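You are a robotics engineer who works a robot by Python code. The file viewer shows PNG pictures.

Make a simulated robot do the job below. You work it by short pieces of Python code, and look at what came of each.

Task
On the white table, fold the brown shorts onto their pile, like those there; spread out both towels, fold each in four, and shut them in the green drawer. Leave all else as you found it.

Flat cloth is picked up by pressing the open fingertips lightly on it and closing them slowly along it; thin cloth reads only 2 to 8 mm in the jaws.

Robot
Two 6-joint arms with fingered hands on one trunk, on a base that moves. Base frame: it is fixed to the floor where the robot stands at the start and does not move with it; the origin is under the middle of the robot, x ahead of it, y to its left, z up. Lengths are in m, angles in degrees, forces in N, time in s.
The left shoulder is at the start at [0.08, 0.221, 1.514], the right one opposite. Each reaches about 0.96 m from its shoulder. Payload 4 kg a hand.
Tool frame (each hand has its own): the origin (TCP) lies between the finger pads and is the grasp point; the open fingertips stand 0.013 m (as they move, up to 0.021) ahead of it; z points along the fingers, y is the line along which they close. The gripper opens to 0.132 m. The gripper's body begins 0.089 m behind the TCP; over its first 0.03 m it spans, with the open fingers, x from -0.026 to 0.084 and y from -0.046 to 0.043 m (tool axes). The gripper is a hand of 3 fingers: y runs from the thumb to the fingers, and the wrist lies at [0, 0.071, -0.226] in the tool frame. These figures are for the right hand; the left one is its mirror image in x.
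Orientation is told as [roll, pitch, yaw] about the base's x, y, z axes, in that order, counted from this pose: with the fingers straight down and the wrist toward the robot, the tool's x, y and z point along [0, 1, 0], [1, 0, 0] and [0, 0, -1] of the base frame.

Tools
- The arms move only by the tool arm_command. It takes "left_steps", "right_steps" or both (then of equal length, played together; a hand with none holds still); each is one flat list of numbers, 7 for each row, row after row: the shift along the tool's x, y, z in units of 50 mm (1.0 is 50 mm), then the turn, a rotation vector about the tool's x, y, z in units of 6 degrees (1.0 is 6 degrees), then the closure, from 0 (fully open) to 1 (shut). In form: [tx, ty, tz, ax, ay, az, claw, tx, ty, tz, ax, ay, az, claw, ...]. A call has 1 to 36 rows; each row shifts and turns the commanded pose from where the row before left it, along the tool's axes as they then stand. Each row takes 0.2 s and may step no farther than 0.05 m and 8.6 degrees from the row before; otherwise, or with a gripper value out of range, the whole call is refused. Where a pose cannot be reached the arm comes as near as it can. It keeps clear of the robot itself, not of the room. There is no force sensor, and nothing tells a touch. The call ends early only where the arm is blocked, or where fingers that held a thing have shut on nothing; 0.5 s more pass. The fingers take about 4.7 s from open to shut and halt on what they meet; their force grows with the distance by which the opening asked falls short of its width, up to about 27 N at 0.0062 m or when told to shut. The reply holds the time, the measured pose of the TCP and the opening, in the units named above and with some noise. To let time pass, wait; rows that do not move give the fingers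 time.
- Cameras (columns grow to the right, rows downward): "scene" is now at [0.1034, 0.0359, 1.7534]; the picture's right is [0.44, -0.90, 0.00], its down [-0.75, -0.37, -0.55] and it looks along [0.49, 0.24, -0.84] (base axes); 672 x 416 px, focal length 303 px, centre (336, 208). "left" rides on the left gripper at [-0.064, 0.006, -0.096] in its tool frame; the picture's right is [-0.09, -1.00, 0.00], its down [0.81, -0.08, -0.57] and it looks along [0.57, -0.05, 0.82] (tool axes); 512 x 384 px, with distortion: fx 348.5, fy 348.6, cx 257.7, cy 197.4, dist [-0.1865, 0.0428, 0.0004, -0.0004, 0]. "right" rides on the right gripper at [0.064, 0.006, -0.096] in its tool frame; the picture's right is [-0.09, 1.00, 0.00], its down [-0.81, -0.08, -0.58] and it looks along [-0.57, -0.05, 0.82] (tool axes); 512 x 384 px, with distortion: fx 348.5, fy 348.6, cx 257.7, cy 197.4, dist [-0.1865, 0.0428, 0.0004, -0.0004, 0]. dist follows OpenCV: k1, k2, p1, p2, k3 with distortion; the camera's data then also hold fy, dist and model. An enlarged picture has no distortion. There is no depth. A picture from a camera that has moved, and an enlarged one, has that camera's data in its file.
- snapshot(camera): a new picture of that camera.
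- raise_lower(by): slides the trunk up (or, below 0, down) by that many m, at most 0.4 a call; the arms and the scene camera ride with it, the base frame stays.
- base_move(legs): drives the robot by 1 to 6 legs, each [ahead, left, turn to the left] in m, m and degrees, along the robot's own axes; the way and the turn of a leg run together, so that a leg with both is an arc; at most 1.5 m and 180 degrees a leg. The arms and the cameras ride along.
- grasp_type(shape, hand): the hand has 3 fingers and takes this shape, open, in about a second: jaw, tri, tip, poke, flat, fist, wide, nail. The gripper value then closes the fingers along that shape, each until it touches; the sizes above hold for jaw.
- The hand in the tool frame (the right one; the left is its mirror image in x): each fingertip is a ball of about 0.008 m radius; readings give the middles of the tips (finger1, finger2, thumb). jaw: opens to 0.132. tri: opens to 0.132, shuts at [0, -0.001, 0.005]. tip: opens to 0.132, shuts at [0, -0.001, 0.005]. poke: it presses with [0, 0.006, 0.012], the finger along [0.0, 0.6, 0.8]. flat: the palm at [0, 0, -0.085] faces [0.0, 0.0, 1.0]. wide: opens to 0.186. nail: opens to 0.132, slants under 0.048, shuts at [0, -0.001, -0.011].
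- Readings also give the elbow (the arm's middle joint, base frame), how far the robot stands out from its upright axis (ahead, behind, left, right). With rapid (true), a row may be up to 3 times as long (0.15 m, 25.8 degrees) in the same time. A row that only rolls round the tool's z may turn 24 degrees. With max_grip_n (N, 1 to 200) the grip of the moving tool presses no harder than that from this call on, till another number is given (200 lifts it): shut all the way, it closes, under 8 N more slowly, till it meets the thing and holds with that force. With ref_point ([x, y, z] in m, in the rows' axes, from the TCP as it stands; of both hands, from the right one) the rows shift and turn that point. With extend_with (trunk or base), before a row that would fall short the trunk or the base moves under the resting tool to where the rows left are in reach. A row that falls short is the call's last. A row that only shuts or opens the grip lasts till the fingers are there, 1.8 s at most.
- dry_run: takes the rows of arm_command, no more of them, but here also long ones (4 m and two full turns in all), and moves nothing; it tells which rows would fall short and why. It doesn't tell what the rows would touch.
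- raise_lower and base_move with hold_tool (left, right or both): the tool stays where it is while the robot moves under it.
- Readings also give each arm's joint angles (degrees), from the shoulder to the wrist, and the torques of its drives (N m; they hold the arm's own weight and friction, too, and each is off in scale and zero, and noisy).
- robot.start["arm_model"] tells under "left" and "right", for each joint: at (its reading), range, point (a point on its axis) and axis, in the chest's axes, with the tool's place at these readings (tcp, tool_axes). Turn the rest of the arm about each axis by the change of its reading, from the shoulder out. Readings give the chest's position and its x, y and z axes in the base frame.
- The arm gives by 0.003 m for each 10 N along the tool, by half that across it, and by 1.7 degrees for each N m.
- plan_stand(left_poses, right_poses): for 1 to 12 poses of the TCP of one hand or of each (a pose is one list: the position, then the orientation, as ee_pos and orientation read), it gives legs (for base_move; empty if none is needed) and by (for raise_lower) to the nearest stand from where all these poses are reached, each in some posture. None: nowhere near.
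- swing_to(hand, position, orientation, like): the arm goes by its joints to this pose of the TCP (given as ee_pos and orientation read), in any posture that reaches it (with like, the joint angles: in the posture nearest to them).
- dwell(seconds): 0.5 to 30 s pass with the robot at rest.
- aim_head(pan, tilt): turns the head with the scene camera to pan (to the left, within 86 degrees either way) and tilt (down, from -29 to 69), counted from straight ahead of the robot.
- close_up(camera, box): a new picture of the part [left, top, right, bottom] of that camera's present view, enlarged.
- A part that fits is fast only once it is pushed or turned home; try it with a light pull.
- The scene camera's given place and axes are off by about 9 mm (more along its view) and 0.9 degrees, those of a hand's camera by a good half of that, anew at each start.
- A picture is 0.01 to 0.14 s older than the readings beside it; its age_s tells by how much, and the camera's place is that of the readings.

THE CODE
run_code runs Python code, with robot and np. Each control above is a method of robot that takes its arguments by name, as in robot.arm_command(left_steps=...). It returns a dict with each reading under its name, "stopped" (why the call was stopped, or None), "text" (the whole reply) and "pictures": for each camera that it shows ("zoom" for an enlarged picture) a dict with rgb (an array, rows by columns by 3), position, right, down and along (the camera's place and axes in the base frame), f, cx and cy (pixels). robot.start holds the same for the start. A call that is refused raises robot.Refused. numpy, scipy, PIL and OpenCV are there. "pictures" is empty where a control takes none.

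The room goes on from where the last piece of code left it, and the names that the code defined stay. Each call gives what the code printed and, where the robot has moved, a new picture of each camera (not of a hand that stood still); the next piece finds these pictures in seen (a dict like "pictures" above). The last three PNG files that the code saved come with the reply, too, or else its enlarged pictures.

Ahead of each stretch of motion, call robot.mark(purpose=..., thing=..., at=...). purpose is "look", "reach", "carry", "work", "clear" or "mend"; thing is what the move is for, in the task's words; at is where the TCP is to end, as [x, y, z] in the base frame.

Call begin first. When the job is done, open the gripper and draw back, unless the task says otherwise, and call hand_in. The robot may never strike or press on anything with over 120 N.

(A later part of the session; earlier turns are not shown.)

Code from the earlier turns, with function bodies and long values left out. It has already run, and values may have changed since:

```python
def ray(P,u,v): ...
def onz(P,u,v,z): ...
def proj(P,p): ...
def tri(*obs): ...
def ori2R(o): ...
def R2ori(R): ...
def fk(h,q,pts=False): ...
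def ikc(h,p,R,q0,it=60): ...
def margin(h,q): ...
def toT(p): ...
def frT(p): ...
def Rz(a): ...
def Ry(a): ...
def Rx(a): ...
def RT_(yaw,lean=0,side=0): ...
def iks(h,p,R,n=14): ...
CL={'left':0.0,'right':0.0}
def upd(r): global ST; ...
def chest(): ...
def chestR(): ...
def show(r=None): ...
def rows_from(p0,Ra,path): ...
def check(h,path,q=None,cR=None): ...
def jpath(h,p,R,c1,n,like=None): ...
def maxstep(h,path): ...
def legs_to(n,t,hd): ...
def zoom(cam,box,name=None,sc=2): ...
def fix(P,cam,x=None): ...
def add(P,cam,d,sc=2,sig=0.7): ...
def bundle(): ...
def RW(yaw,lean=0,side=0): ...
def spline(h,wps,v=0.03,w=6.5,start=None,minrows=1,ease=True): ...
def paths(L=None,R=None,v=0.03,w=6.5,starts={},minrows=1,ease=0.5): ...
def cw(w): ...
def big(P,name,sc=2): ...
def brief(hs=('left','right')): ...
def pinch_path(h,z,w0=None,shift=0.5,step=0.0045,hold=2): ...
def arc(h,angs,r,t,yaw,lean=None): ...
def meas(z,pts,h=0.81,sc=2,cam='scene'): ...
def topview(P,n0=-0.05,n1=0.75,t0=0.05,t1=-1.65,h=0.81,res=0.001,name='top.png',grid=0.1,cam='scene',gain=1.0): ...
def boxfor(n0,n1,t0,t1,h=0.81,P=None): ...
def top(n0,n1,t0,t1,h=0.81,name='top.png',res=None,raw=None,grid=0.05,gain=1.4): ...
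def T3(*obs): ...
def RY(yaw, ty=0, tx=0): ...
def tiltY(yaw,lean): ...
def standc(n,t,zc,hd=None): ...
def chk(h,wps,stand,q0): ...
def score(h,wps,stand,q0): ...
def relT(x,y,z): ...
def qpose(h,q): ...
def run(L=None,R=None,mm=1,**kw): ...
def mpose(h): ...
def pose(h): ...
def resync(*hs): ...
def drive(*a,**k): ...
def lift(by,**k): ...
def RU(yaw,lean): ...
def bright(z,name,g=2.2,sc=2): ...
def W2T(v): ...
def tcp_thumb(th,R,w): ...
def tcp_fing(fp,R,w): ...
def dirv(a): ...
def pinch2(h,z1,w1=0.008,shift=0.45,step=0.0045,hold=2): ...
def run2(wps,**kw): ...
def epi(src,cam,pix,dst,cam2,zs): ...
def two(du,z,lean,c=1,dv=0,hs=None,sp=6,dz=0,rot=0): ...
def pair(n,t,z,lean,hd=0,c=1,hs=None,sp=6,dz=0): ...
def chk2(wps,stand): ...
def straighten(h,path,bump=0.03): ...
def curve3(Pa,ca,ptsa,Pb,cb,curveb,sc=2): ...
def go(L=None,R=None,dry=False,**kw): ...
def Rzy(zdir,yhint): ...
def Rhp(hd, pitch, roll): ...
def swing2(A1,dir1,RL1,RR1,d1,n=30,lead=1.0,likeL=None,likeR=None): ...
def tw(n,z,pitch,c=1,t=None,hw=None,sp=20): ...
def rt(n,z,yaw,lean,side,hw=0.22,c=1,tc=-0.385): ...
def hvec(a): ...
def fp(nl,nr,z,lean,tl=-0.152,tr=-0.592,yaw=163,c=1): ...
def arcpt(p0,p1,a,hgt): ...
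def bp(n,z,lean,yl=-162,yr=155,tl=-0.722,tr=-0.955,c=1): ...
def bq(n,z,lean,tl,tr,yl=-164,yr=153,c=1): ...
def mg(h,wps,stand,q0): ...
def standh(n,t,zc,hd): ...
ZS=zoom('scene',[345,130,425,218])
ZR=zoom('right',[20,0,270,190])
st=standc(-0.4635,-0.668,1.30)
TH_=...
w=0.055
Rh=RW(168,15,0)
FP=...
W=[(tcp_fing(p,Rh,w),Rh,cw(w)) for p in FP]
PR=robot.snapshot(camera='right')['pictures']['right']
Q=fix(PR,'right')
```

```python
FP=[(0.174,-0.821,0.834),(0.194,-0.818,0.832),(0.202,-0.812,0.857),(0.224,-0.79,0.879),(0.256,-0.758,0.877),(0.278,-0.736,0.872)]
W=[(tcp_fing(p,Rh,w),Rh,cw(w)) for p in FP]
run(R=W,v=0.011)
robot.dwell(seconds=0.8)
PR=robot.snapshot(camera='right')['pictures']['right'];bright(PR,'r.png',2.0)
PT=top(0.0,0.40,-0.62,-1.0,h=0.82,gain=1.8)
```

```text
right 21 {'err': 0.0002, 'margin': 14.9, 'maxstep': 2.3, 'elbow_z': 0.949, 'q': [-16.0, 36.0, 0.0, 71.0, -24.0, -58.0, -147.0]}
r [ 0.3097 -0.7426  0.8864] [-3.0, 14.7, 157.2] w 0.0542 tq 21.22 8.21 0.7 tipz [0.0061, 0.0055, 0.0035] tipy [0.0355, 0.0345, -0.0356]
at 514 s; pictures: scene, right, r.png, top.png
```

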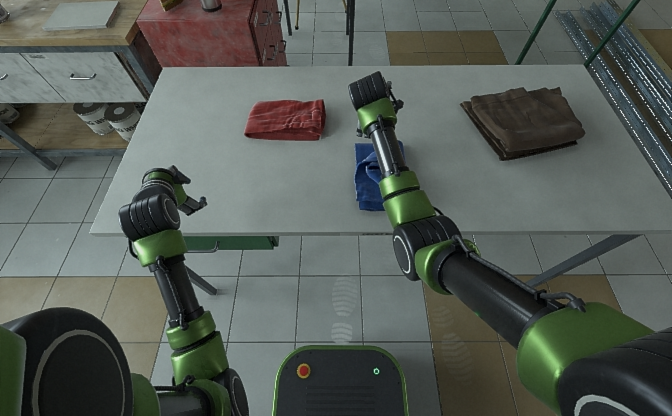

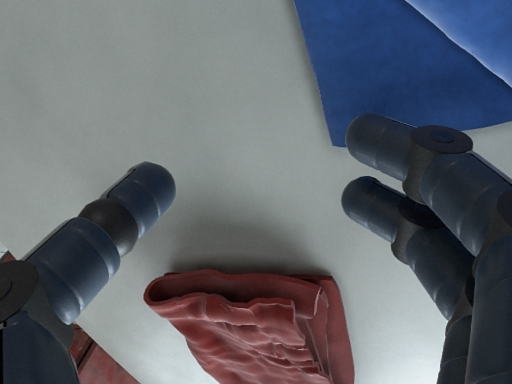

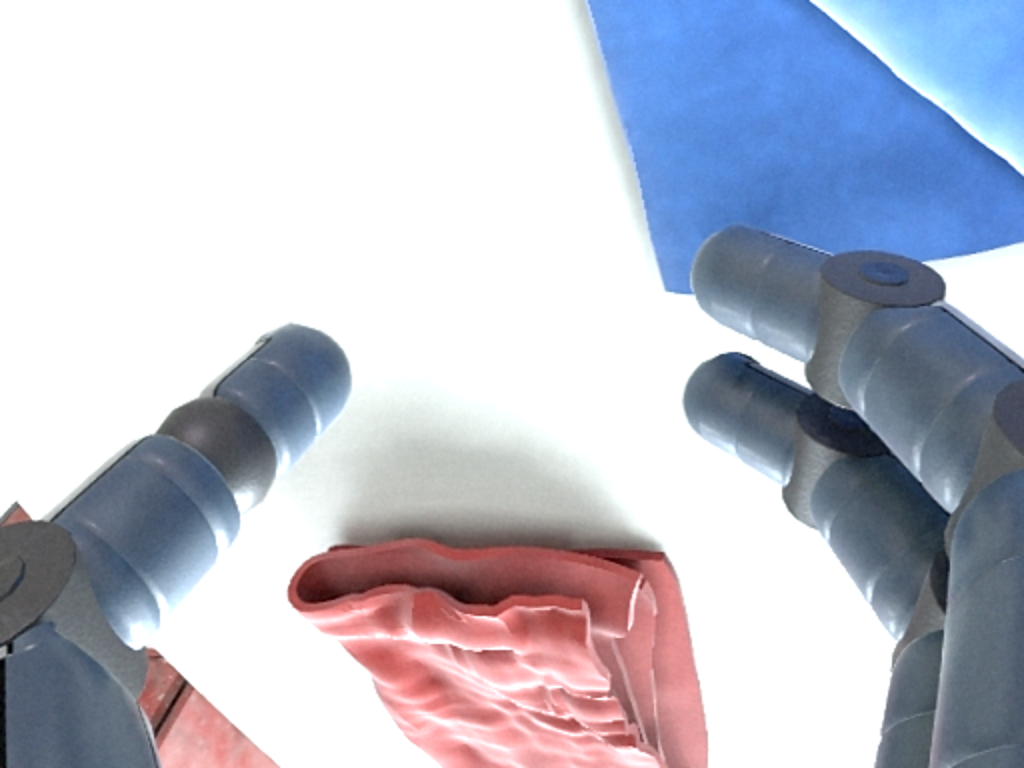

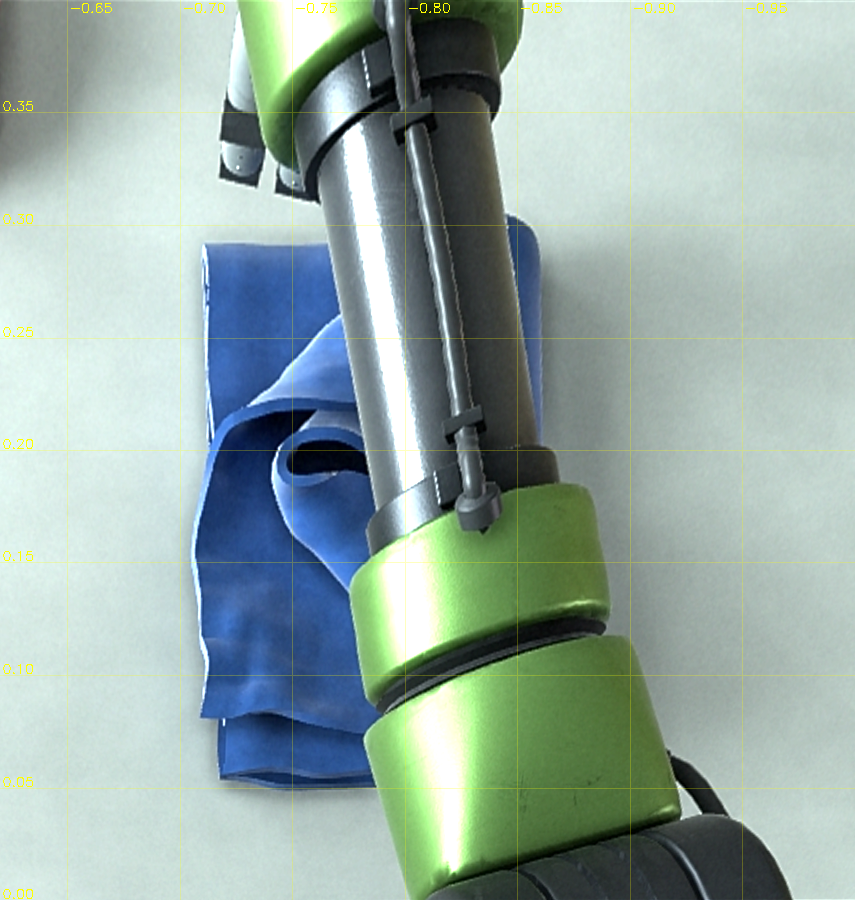

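```python
w=0.036;Rp=RW(92,5,10)
tP=tcp_thumb([0.208,-0.862,0.862],Rp,w);print(tP)
robot.mark(purpose='mend',thing='blue towel',at=frT(tP).tolist())
run(R=[((0.26,-0.80,0.895),RW(128,10,4),cw(0.045)),(tP,Rp,cw(w))],v=0.02,w=7)
PR=robot.snapshot(camera='right')['pictures']['right'];bright(PR,'r.png',2.0)
ZS=zoom('scene',[345,130,425,218]);bright(ZS,'s.png',2.0)
```

```text
[ 0.2067 -0.8366  0.8704]
right 15 {'err': 0.0, 'margin': 7.3, 'maxstep': 4.5, 'elbow_z': 1.012, 'q': [-8.0, 34.0, 0.0, 78.0, -32.0, -108.0, -93.0]}
r [ 0.2058 -0.8363  0.8708] [-5.2, -9.7, 81.6] w 0.035 tq 20.73 6.91 -0.01 tipz [0.0049, 0.0057, 0.0047] tipy [0.0259, 0.0265, -0.0275]
at 517 s; pictures: scene, right, r.png, s.png
```

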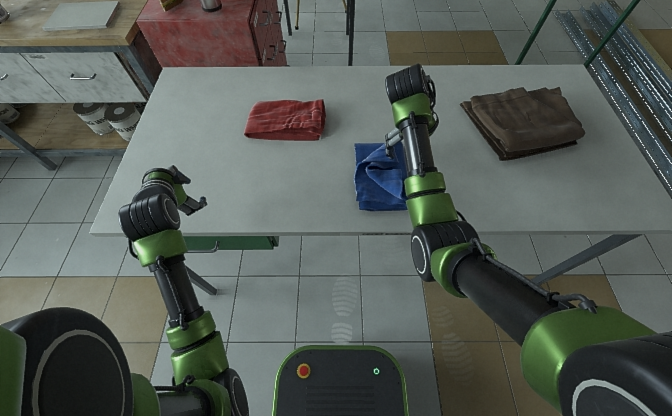

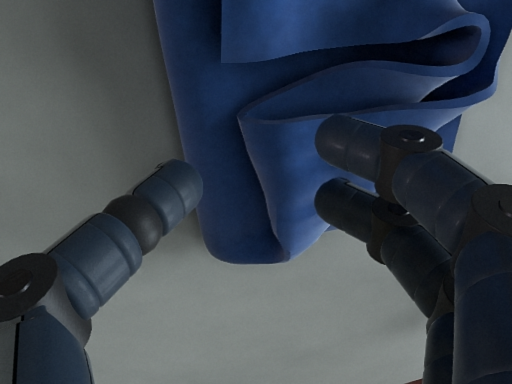

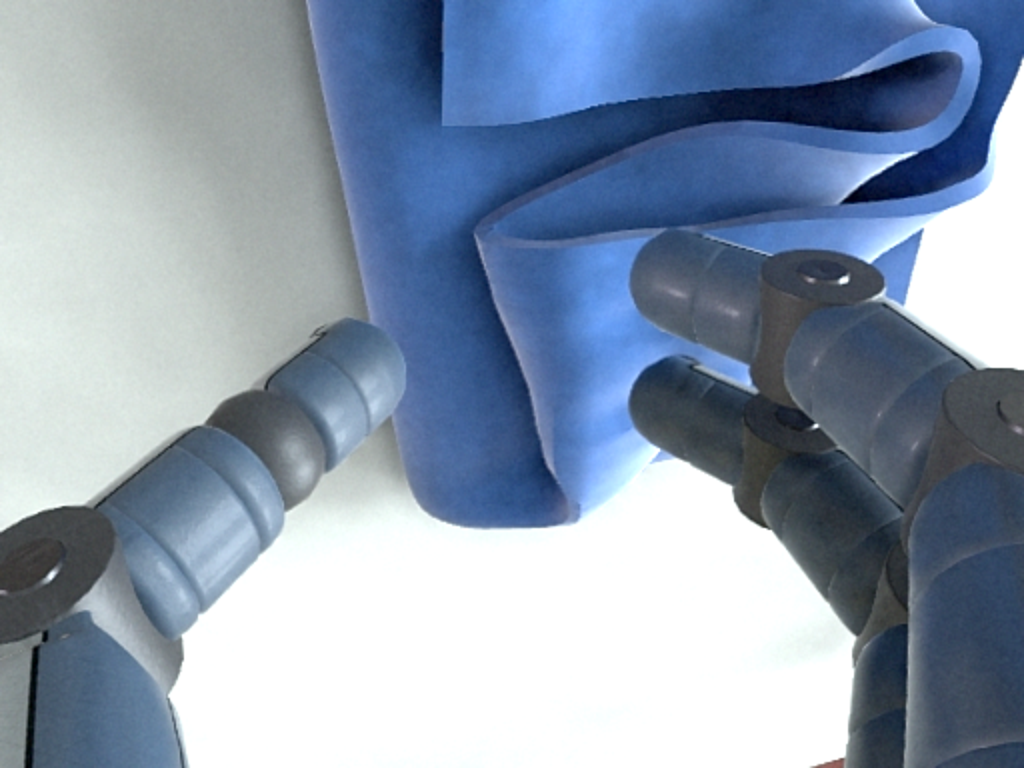

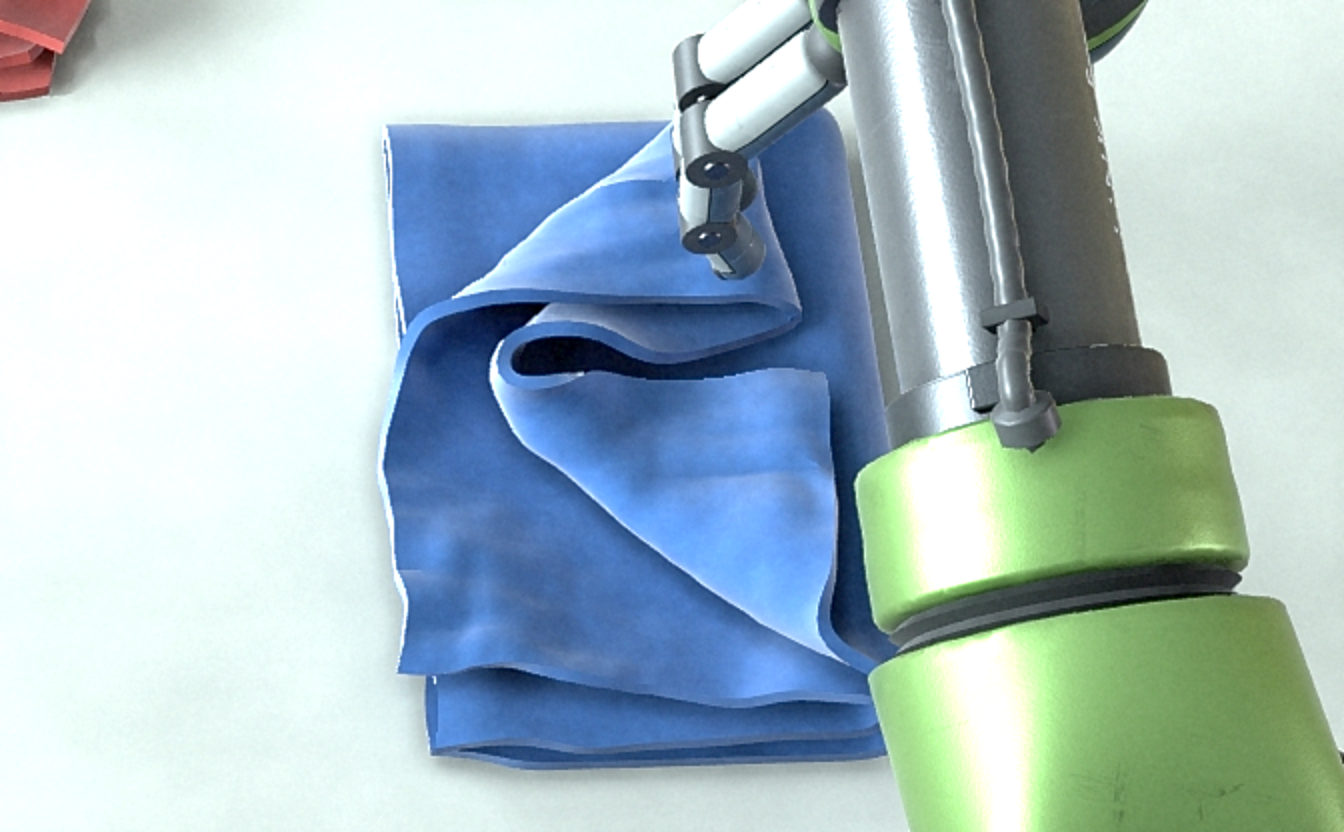

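```python
print('tip');T3((PR,'right',476,233),(ZS,'scene',801,316))
print('near tip');T3((PR,'right',443,125),(ZS,'scene',827,374))
print('lower');curve3(ZS,'scene',[(760,340),(710,354),(665,358),(620,342)],PR,'right',[(485,222),(540,190),(620,155),(700,127),(780,130),(850,140),(900,142)])
print('upper');curve3(ZS,'scene',[(760,302),(700,300),(620,298)],PR,'right',[(490,240),(560,243),(650,232),(750,220),(850,210),(930,200)])
print('tube side');curve3(ZS,'scene',[(790,275),(775,230),(763,185)],PR,'right',[(478,240),(500,315),(528,390),(545,455),(570,515)])
```

```text
tip
[ 0.2005 -0.8362  0.8337] [0.001 0.001]
near tip
[ 0.1766 -0.8408  0.8369] [0.0003 0.0003]
lower
(760, 340) [546. 187.] [ 0.1921 -0.8225  0.8336] 0.0
(710, 354) [624. 154.] [ 0.1872 -0.8068  0.833 ] 0.0
(665, 358) [710. 127.] [ 0.1813 -0.7919  0.8386] 0.0
(620, 342) [807. 134.] [ 0.1803 -0.7771  0.8478] 0.0
upper
(760, 302) [561. 243.] [ 0.1997 -0.8217  0.8425] 0.0
(700, 300) [661. 231.] [ 0.1983 -0.803   0.8452] 0.0
(620, 298) [791. 216.] [ 0.1961 -0.7781  0.8489] 0.0
tube side
(790, 275) [497. 305.] [ 0.2167 -0.8339  0.8345] 0.0
(775, 230) [520. 370.] [ 0.2324 -0.8303  0.8371] 0.0
(763, 185) [538. 429.] [ 0.248  -0.8274  0.8404] 0.0
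at 517 s; pictures: none, as the robot has not moved
```

```python
w=0.036;Rp=RW(90,5,9)
tP=tcp_thumb([0.217,-0.851,0.829],Rp,w);print(tP)
robot.mark(purpose='mend',thing='blue towel',at=frT(tP).tolist())
run(R=[(tP+[0,-0.003,0.014],Rp,CL['right']),(tP,Rp,CL['right'])],v=0.01)
pp=pinch2('right',0.8325,shift=0.25,step=0.004)
go(R=pp);brief(['right'])
PR=robot.snapshot(camera='right')['pictures']['right'];bright(PR,'r.png',2.2)
```

```text
[ 0.2167 -0.8254  0.8371]
right 5 {'err': 0.0002, 'margin': 7.8, 'maxstep': 2.9, 'elbow_z': 1.015, 'q': [-10.0, 36.0, 0.0, 70.0, -32.0, -104.0, -87.0]}
r [ 0.2159 -0.8253  0.8378] [-5.0, -9.0, 79.7] w 0.0352 tq 20.23 6.68 0.09 tipz [0.0049, 0.0057, 0.0047] tipy [0.0259, 0.0265, -0.0275]
r [ 0.2157 -0.8183  0.8338] [-5.0, -9.0, 79.7] w 0.0112 tq 19.61 6.73 -0.07 tipz [0.0022, 0.0031, -0.0004] tipy [0.007, 0.0081, -0.0059]
at 521 s; pictures: scene, right, r.png
```

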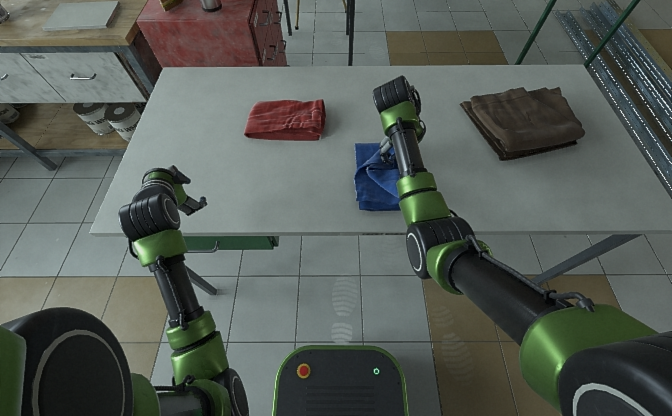

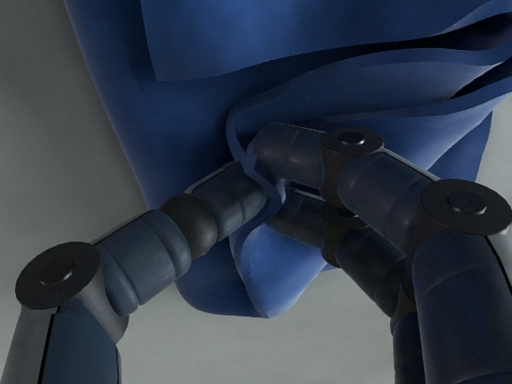

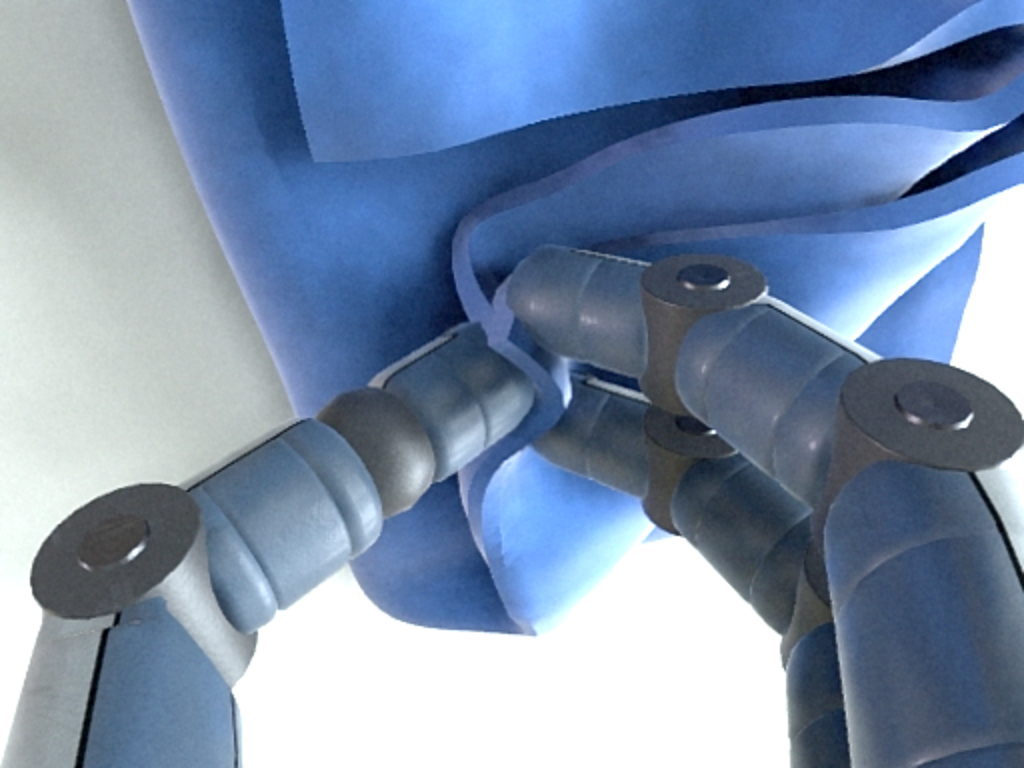

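```python
robot.mark(purpose='mend',thing='blue towel',at=frT([0.281,-0.729,0.84]).tolist())
Re=RW(72,17,-10)
run(R=[((0.224,-0.808,0.865),RW(88,10,6),1),((0.25,-0.772,0.882),RW(82,17,0),1),((0.274,-0.74,0.864),RW(75,18,-6),1),((0.281,-0.729,0.84),Re,1)],v=0.014)
robot.dwell(seconds=0.5)
PR=robot.snapshot(camera='right')['pictures']['right'];bright(PR,'r.png',2.2)
PT=top(0.0,0.40,-0.62,-1.0,h=0.82,gain=1.8)
```

```text
right 14 {'err': 0.0002, 'margin': 8.1, 'maxstep': 11.2, 'elbow_z': 1.017, 'q': [-23.0, 61.0, 0.0, 18.0, -44.0, -97.0, -42.0]}
r [ 0.2811 -0.7278  0.8399] [-19.4, 4.5, 62.4] w 0.0106 tq 26.03 7.08 -0.06 tipz [0.0022, 0.0031, -0.0004] tipy [0.007, 0.0081, -0.0059]
at 525 s; pictures: scene, right, r.png, top.png
```

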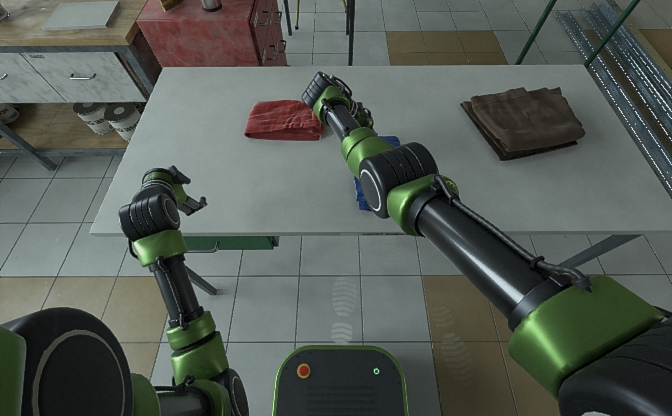

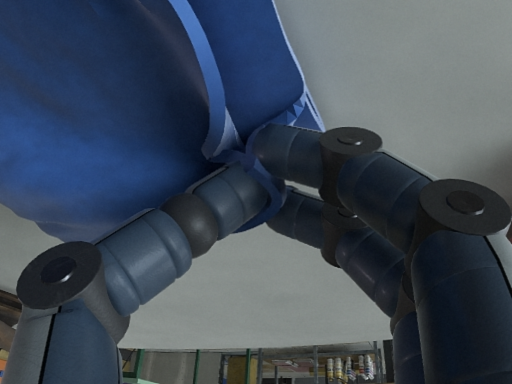

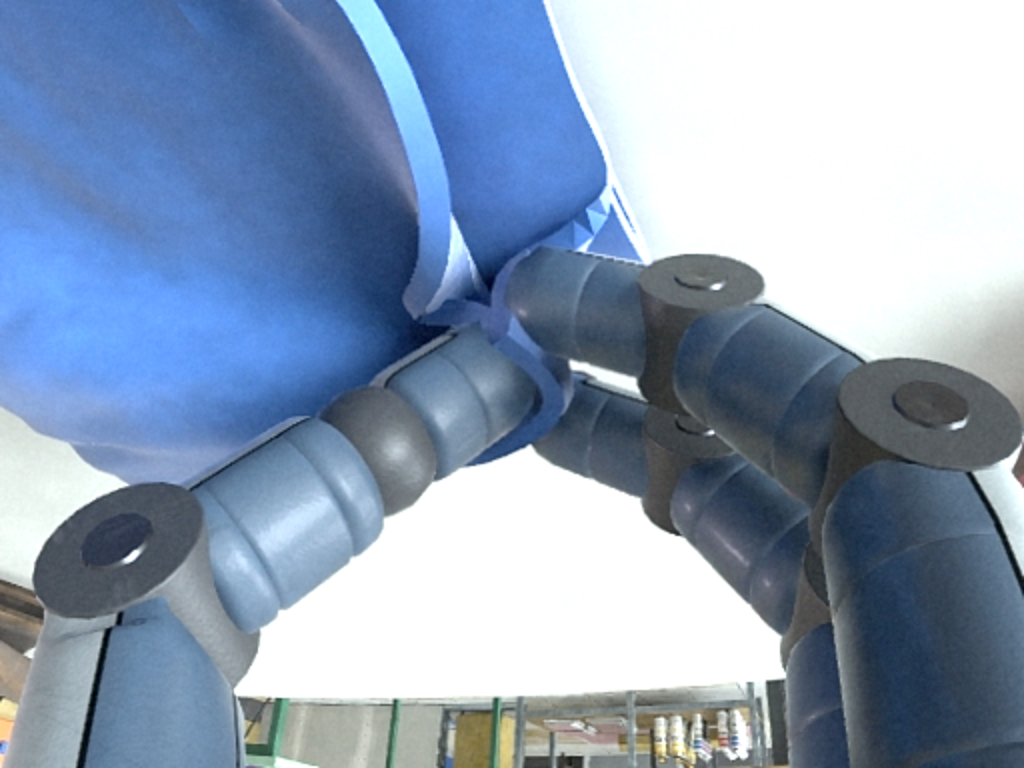

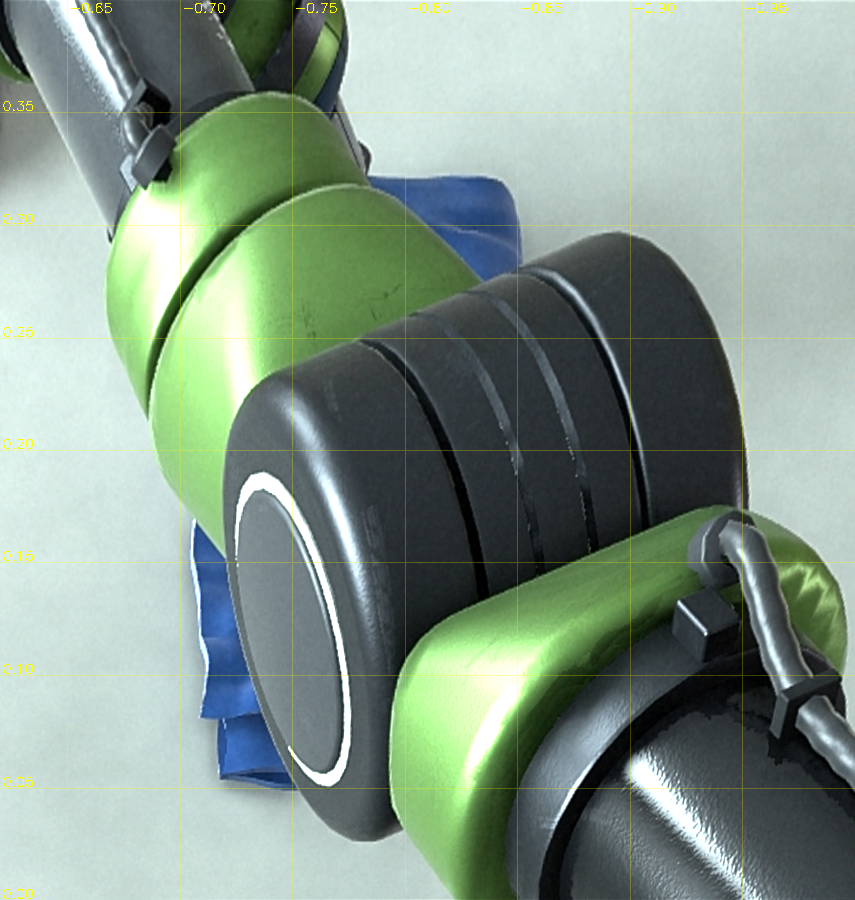

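```python
robot.mark(purpose='mend',thing='blue towel',at=frT([0.15,-0.845,0.885]).tolist())
run(R=[((0.280,-0.724,0.841),RW(74,18,-9),cw(0.028)),((0.278,-0.716,0.856),RW(78,19,-6),cw(0.038)),((0.262,-0.722,0.89),RW(88,18,0),cw(0.038)),((0.15,-0.845,0.885),RW(115,6,8),cw(0.038))],v=0.016,w=6)
robot.dwell(seconds=0.6)
PR=robot.snapshot(camera='right')['pictures']['right'];bright(PR,'r.png',2.0)
ZS=zoom('scene',[345,130,425,218]);bright(ZS,'s.png',2.0)
```

```text
right 24 {'err': 0.0002, 'margin': 11.4, 'maxstep': 9.4, 'elbow_z': 0.967, 'q': [-9.0, 22.0, 0.0, 100.0, -32.0, -101.0, -115.0]}
r [ 0.1492 -0.8447  0.8853] [-8.8, -5.0, 104.5] w 0.038 tq 15.99 6.94 0.38 tipz [0.0045, 0.0055, 0.0034] tipy [0.0268, 0.0273, -0.028]
at 531 s; pictures: scene, right, r.png, s.png
```

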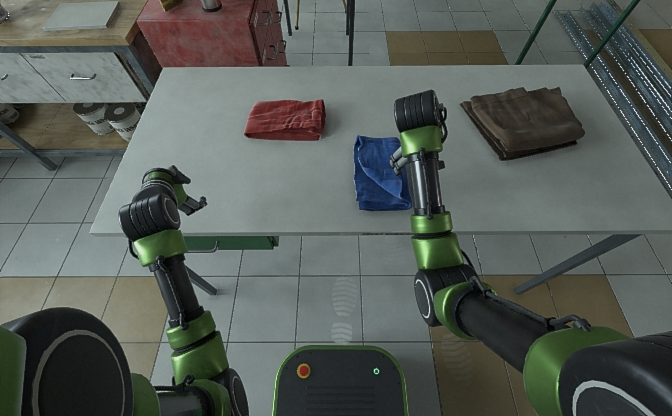

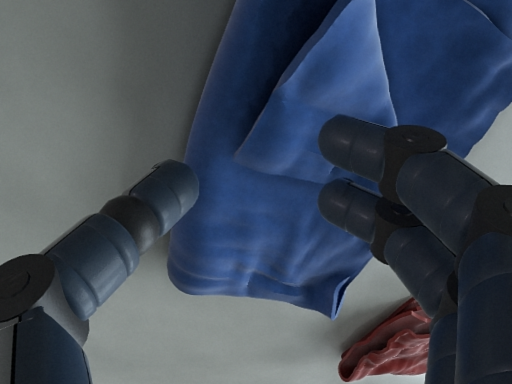

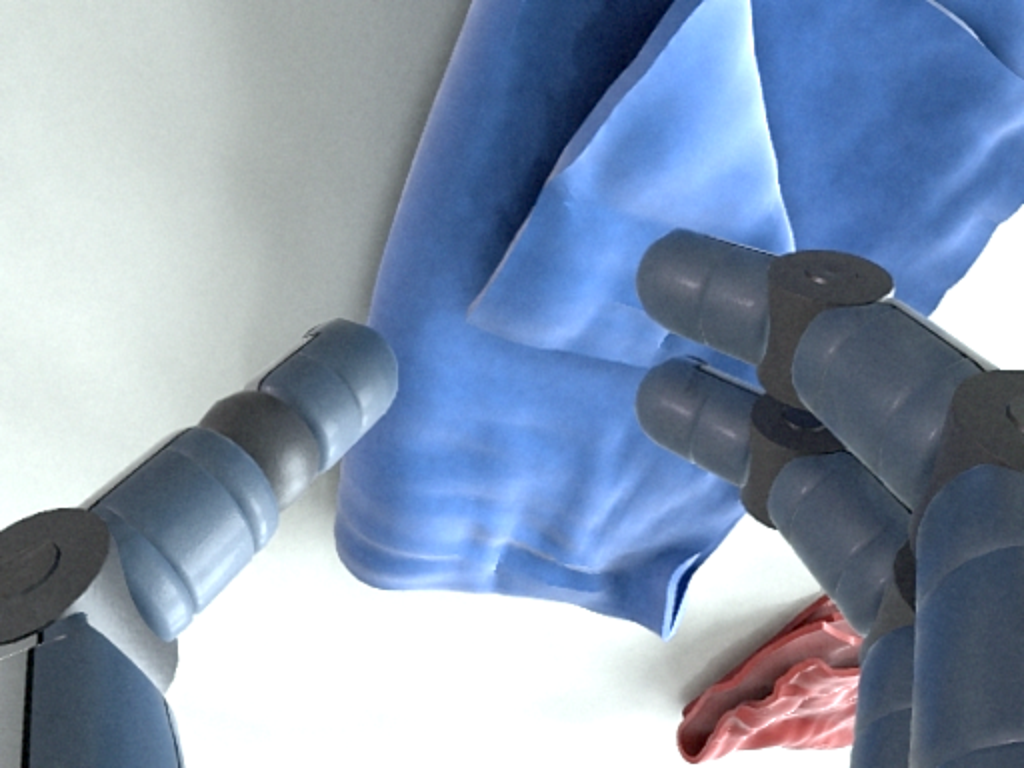

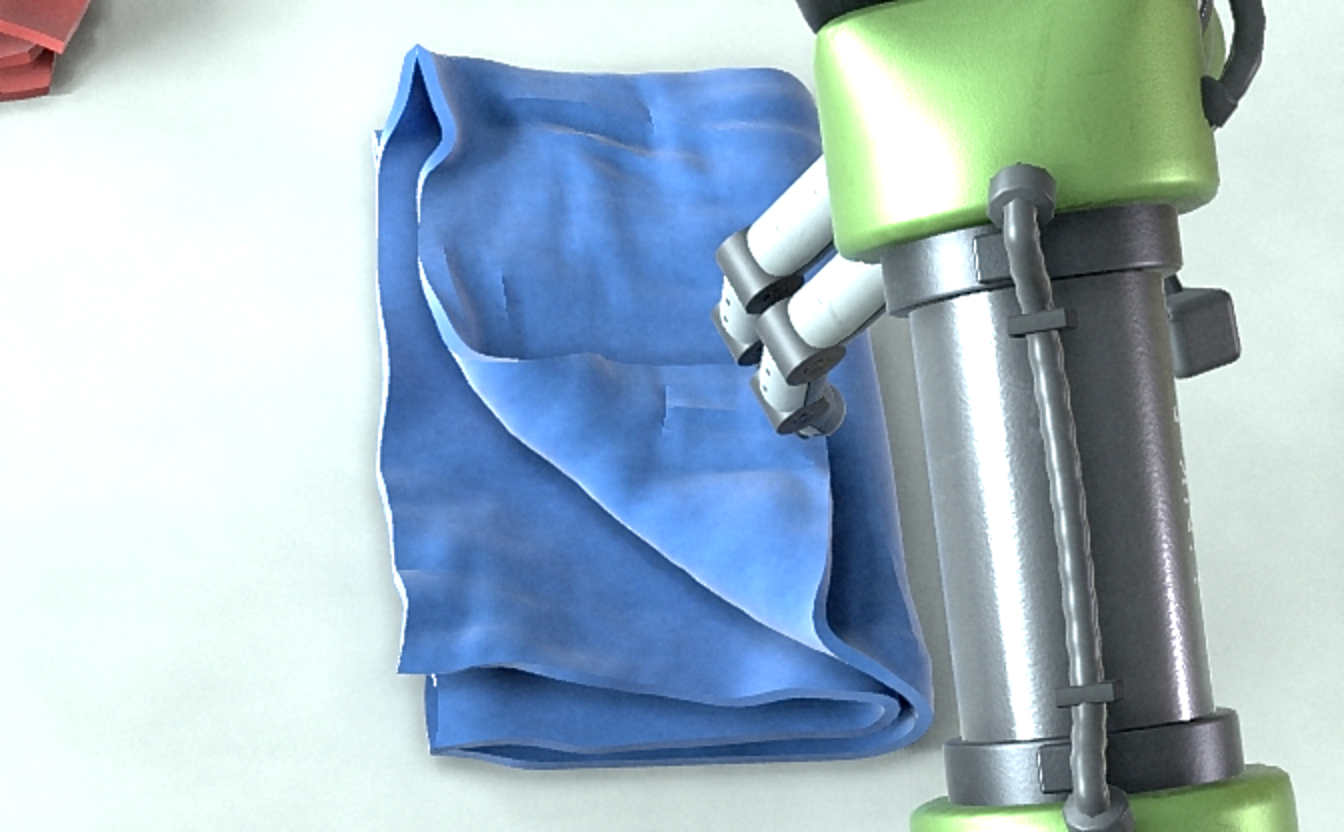

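```python
curve3(ZS,'scene',[(828,445),(830,490),(830,540),(822,600)],PR,'right',[(468,318),(505,255),(548,182),(600,110),(680,5)])
curve3(ZS,'scene',[(740,366),(660,364),(590,354)],PR,'right',[(468,320),(520,342),(590,356),(650,368),(720,372)])
for h in (0.83,0.835,0.84): meas(PR,[(468,318)],h=h,cam='right')
```

```text
(828, 445) [520. 230.] [ 0.1496 -0.8382  0.8374] 0.0
(830, 490) [561. 164.] [ 0.1315 -0.8364  0.8403] 0.0001
(830, 540) [625.  78.] [ 0.1105 -0.8333  0.8451] 0.0
(822, 600) [680.   5.] [ 0.0944 -0.8291  0.8406] 0.0018
(740, 366) [649. 368.] [ 0.1592 -0.809   0.863 ] 0.0001
(660, 364) [649. 368.] [ 0.1801 -0.7909  0.8356] 0.0009
(590, 354) [649. 368.] [ 0.2007 -0.7737  0.8106] 0.0029
(468, 318) [ 0.18   -0.8401  0.83  ]
(468, 318) [ 0.1765 -0.8414  0.835 ]
(468, 318) [ 0.1729 -0.8428  0.84  ]
at 531 s; pictures: none, as the robot has not moved
```

```python
w=0.038;Rp=RW(100,2,8)
tP=tcp_thumb([0.153,-0.853,0.828],Rp,w);print(tP)
robot.mark(purpose='mend',thing='blue towel',at=frT(tP).tolist())
run(R=[(tP+[0,-0.005,0.018],Rp,CL['right']),(tP,Rp,CL['right'])],v=0.012)
pp=pinch2('right',0.8315,shift=0.3,step=0.004)
go(R=pp);brief(['right'])
PR=robot.snapshot(camera='right')['pictures']['right'];bright(PR,'r.png',2.2)
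```

```text
[ 0.1481 -0.8267  0.8356]
right 6 {'err': 0.0001, 'margin': 6.9, 'maxstep': 4.2, 'elbow_z': 0.969, 'q': [-11.0, 25.0, 0.0, 87.0, -34.0, -106.0, -99.0]}
r [ 0.1471 -0.8261  0.8359] [-3.2, -7.3, 89.7] w 0.038 tq 17.26 6.98 0.19 tipz [0.0045, 0.0055, 0.0034] tipy [0.0268, 0.0273, -0.028]
r [ 0.1461 -0.8172  0.832 ] [-3.3, -7.4, 89.7] w 0.0132 tq 16.87 6.67 0.05 tipz [0.0033, 0.0032, -0.0006] tipy [0.0104, 0.0115, -0.0075]
at 535 s; pictures: scene, right, r.png
```

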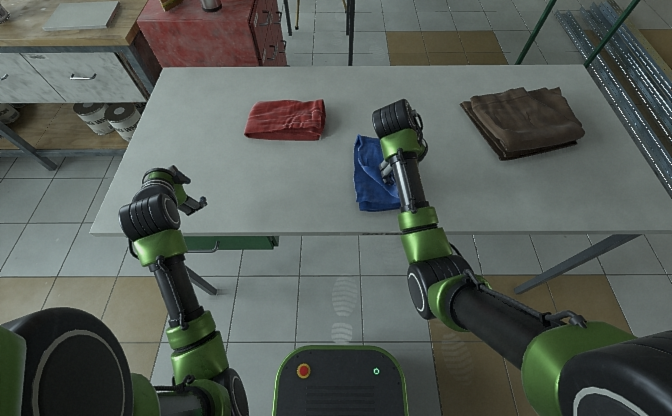

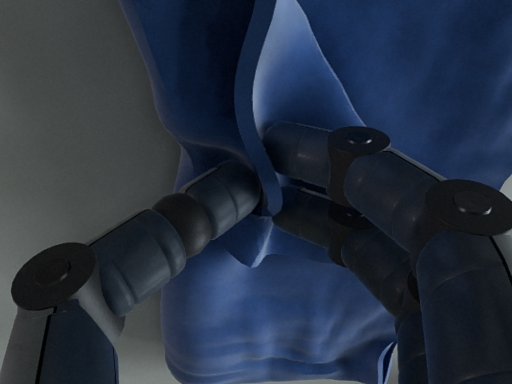

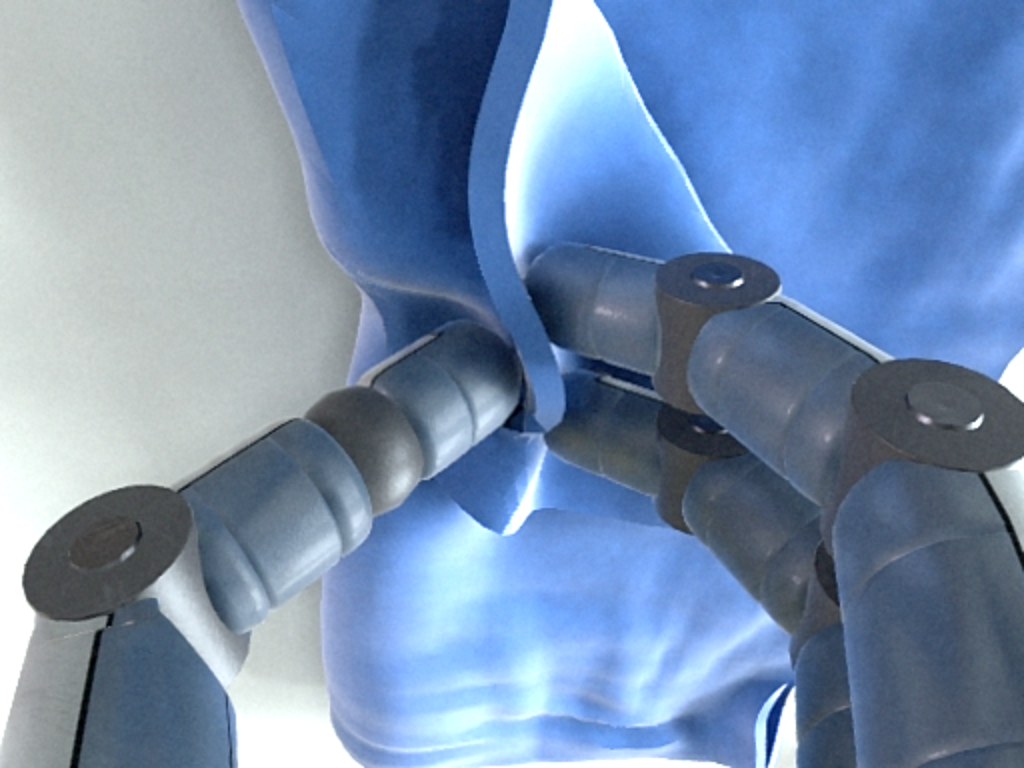

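```python
Z=zoom('right',[150,90,330,280]);bright(Z,'r.png',3.2)
```

```text
at 535 s; pictures: r.png
```

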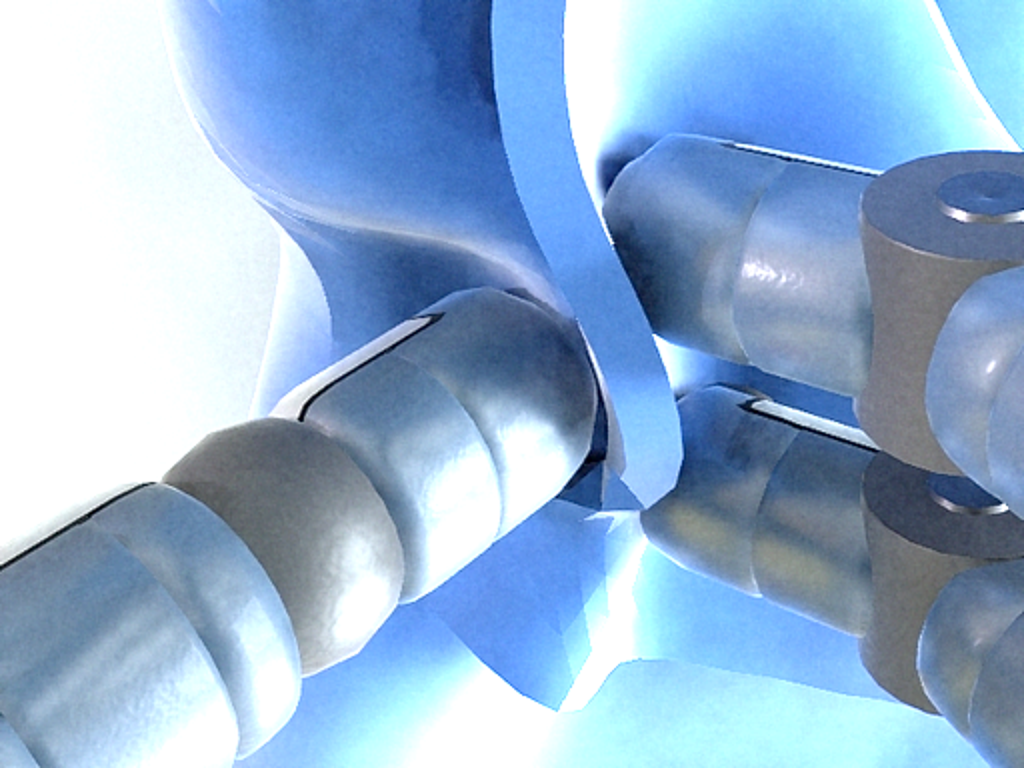

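```python
p,R=pose('right');pT=toT(p);y=W2T(R[:,1]);y[2]=0
seq=[(0.016,0.0),(0.022,0.001),(0.024,0.005),(0.022,0.009),(0.017,0.011),(0.012,0.011),(0.006,0.011),(0,0.011),(0,0.011),(0,0.011)]
pp=[(frT(pT-y*max(0,w-0.010)*0.5+[0,0,dz]),R,cw(w)) for w,dz in seq]
go(R=pp);brief(['right'])
PR=robot.snapshot(camera='right')['pictures']['right'];bright(PR,'r.png',2.2)
```

```text
r [ 0.1461 -0.8174  0.8427] [-3.3, -7.4, 89.8] w 0.0106 tq 17.53 7.27 0.15 tipz [0.0028, 0.0029, -0.0002] tipy [0.0081, 0.0089, -0.005]
at 538 s; pictures: scene, right, r.png
```

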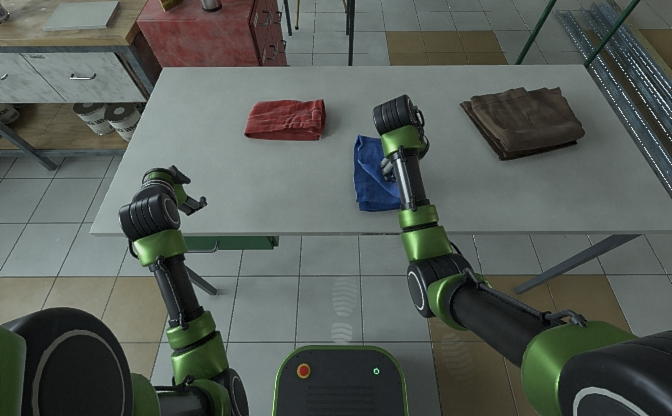

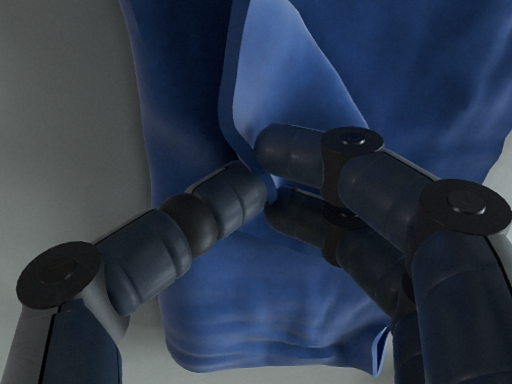

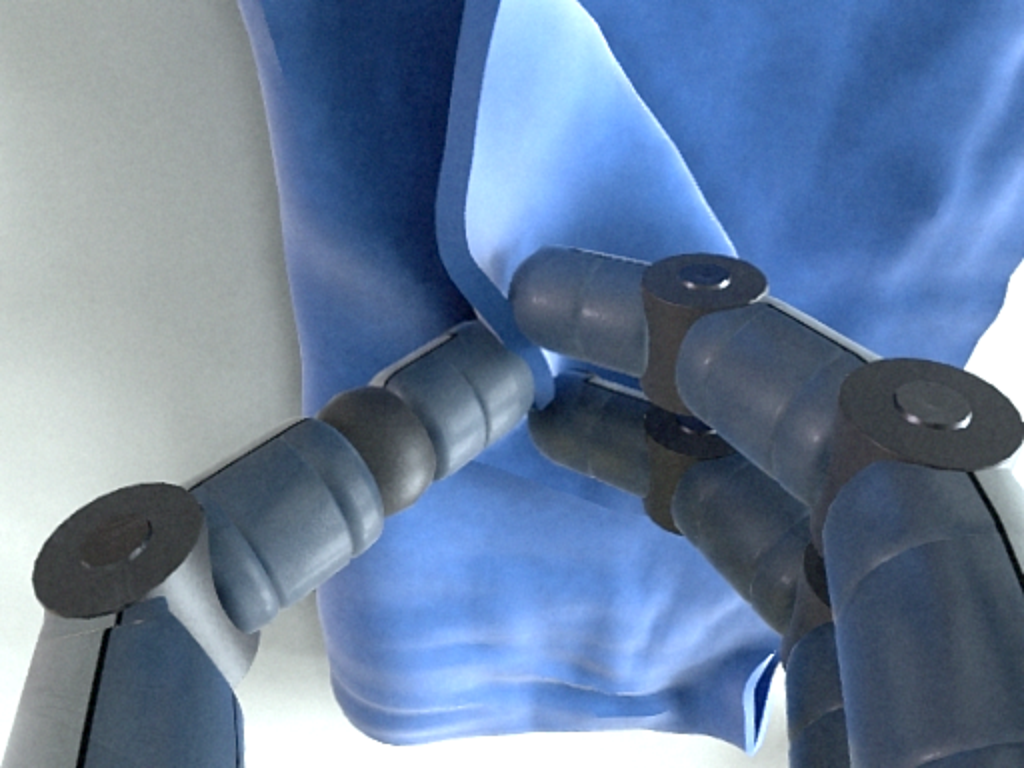

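```python
show()
z=top(-0.02,0.52,-0.33,-0.95,h=0.82,name='top.png',raw='raw.png')
p=robot.snapshot(camera='right')['pictures']['right']; bright(p,'r.png',1.3)
```

```text
t 537.9 stopped None base [0.1985, 0.1227, -10.7] baseT [-0.4635 -0.6683] chest z 1.3006
  left T [ 0.069  -0.2894  0.8843] ori [15.9, 25.8, -156.9] w 0.042 q [23.1, -7.5, 0.0, 125.3, 3.3, -50.3, -167.6]
     tips [[-0.0119, 0.03, 0.0066], [0.0119, 0.0301, 0.0063], [-0.0004, -0.0313, 0.0041]] tq [0.55, 7.84, -0.06, 6.9, 0.15, 0.77, 0.08]
  right T [ 0.1461 -0.8174  0.8427] ori [-3.3, -7.4, 89.8] w 0.0106 q [-12.1, 24.5, 0.0, 89.0, -34.6, -108.0, -99.3]
     tips [[0.0125, 0.0081, 0.0028], [-0.0117, 0.0089, 0.0029], [0.0005, -0.005, -0.0002]] tq [-0.35, 17.53, 0.09, 7.27, -0.28, 0.15, 0.11]
at 538 s; pictures: raw.png, top.png, r.png
```

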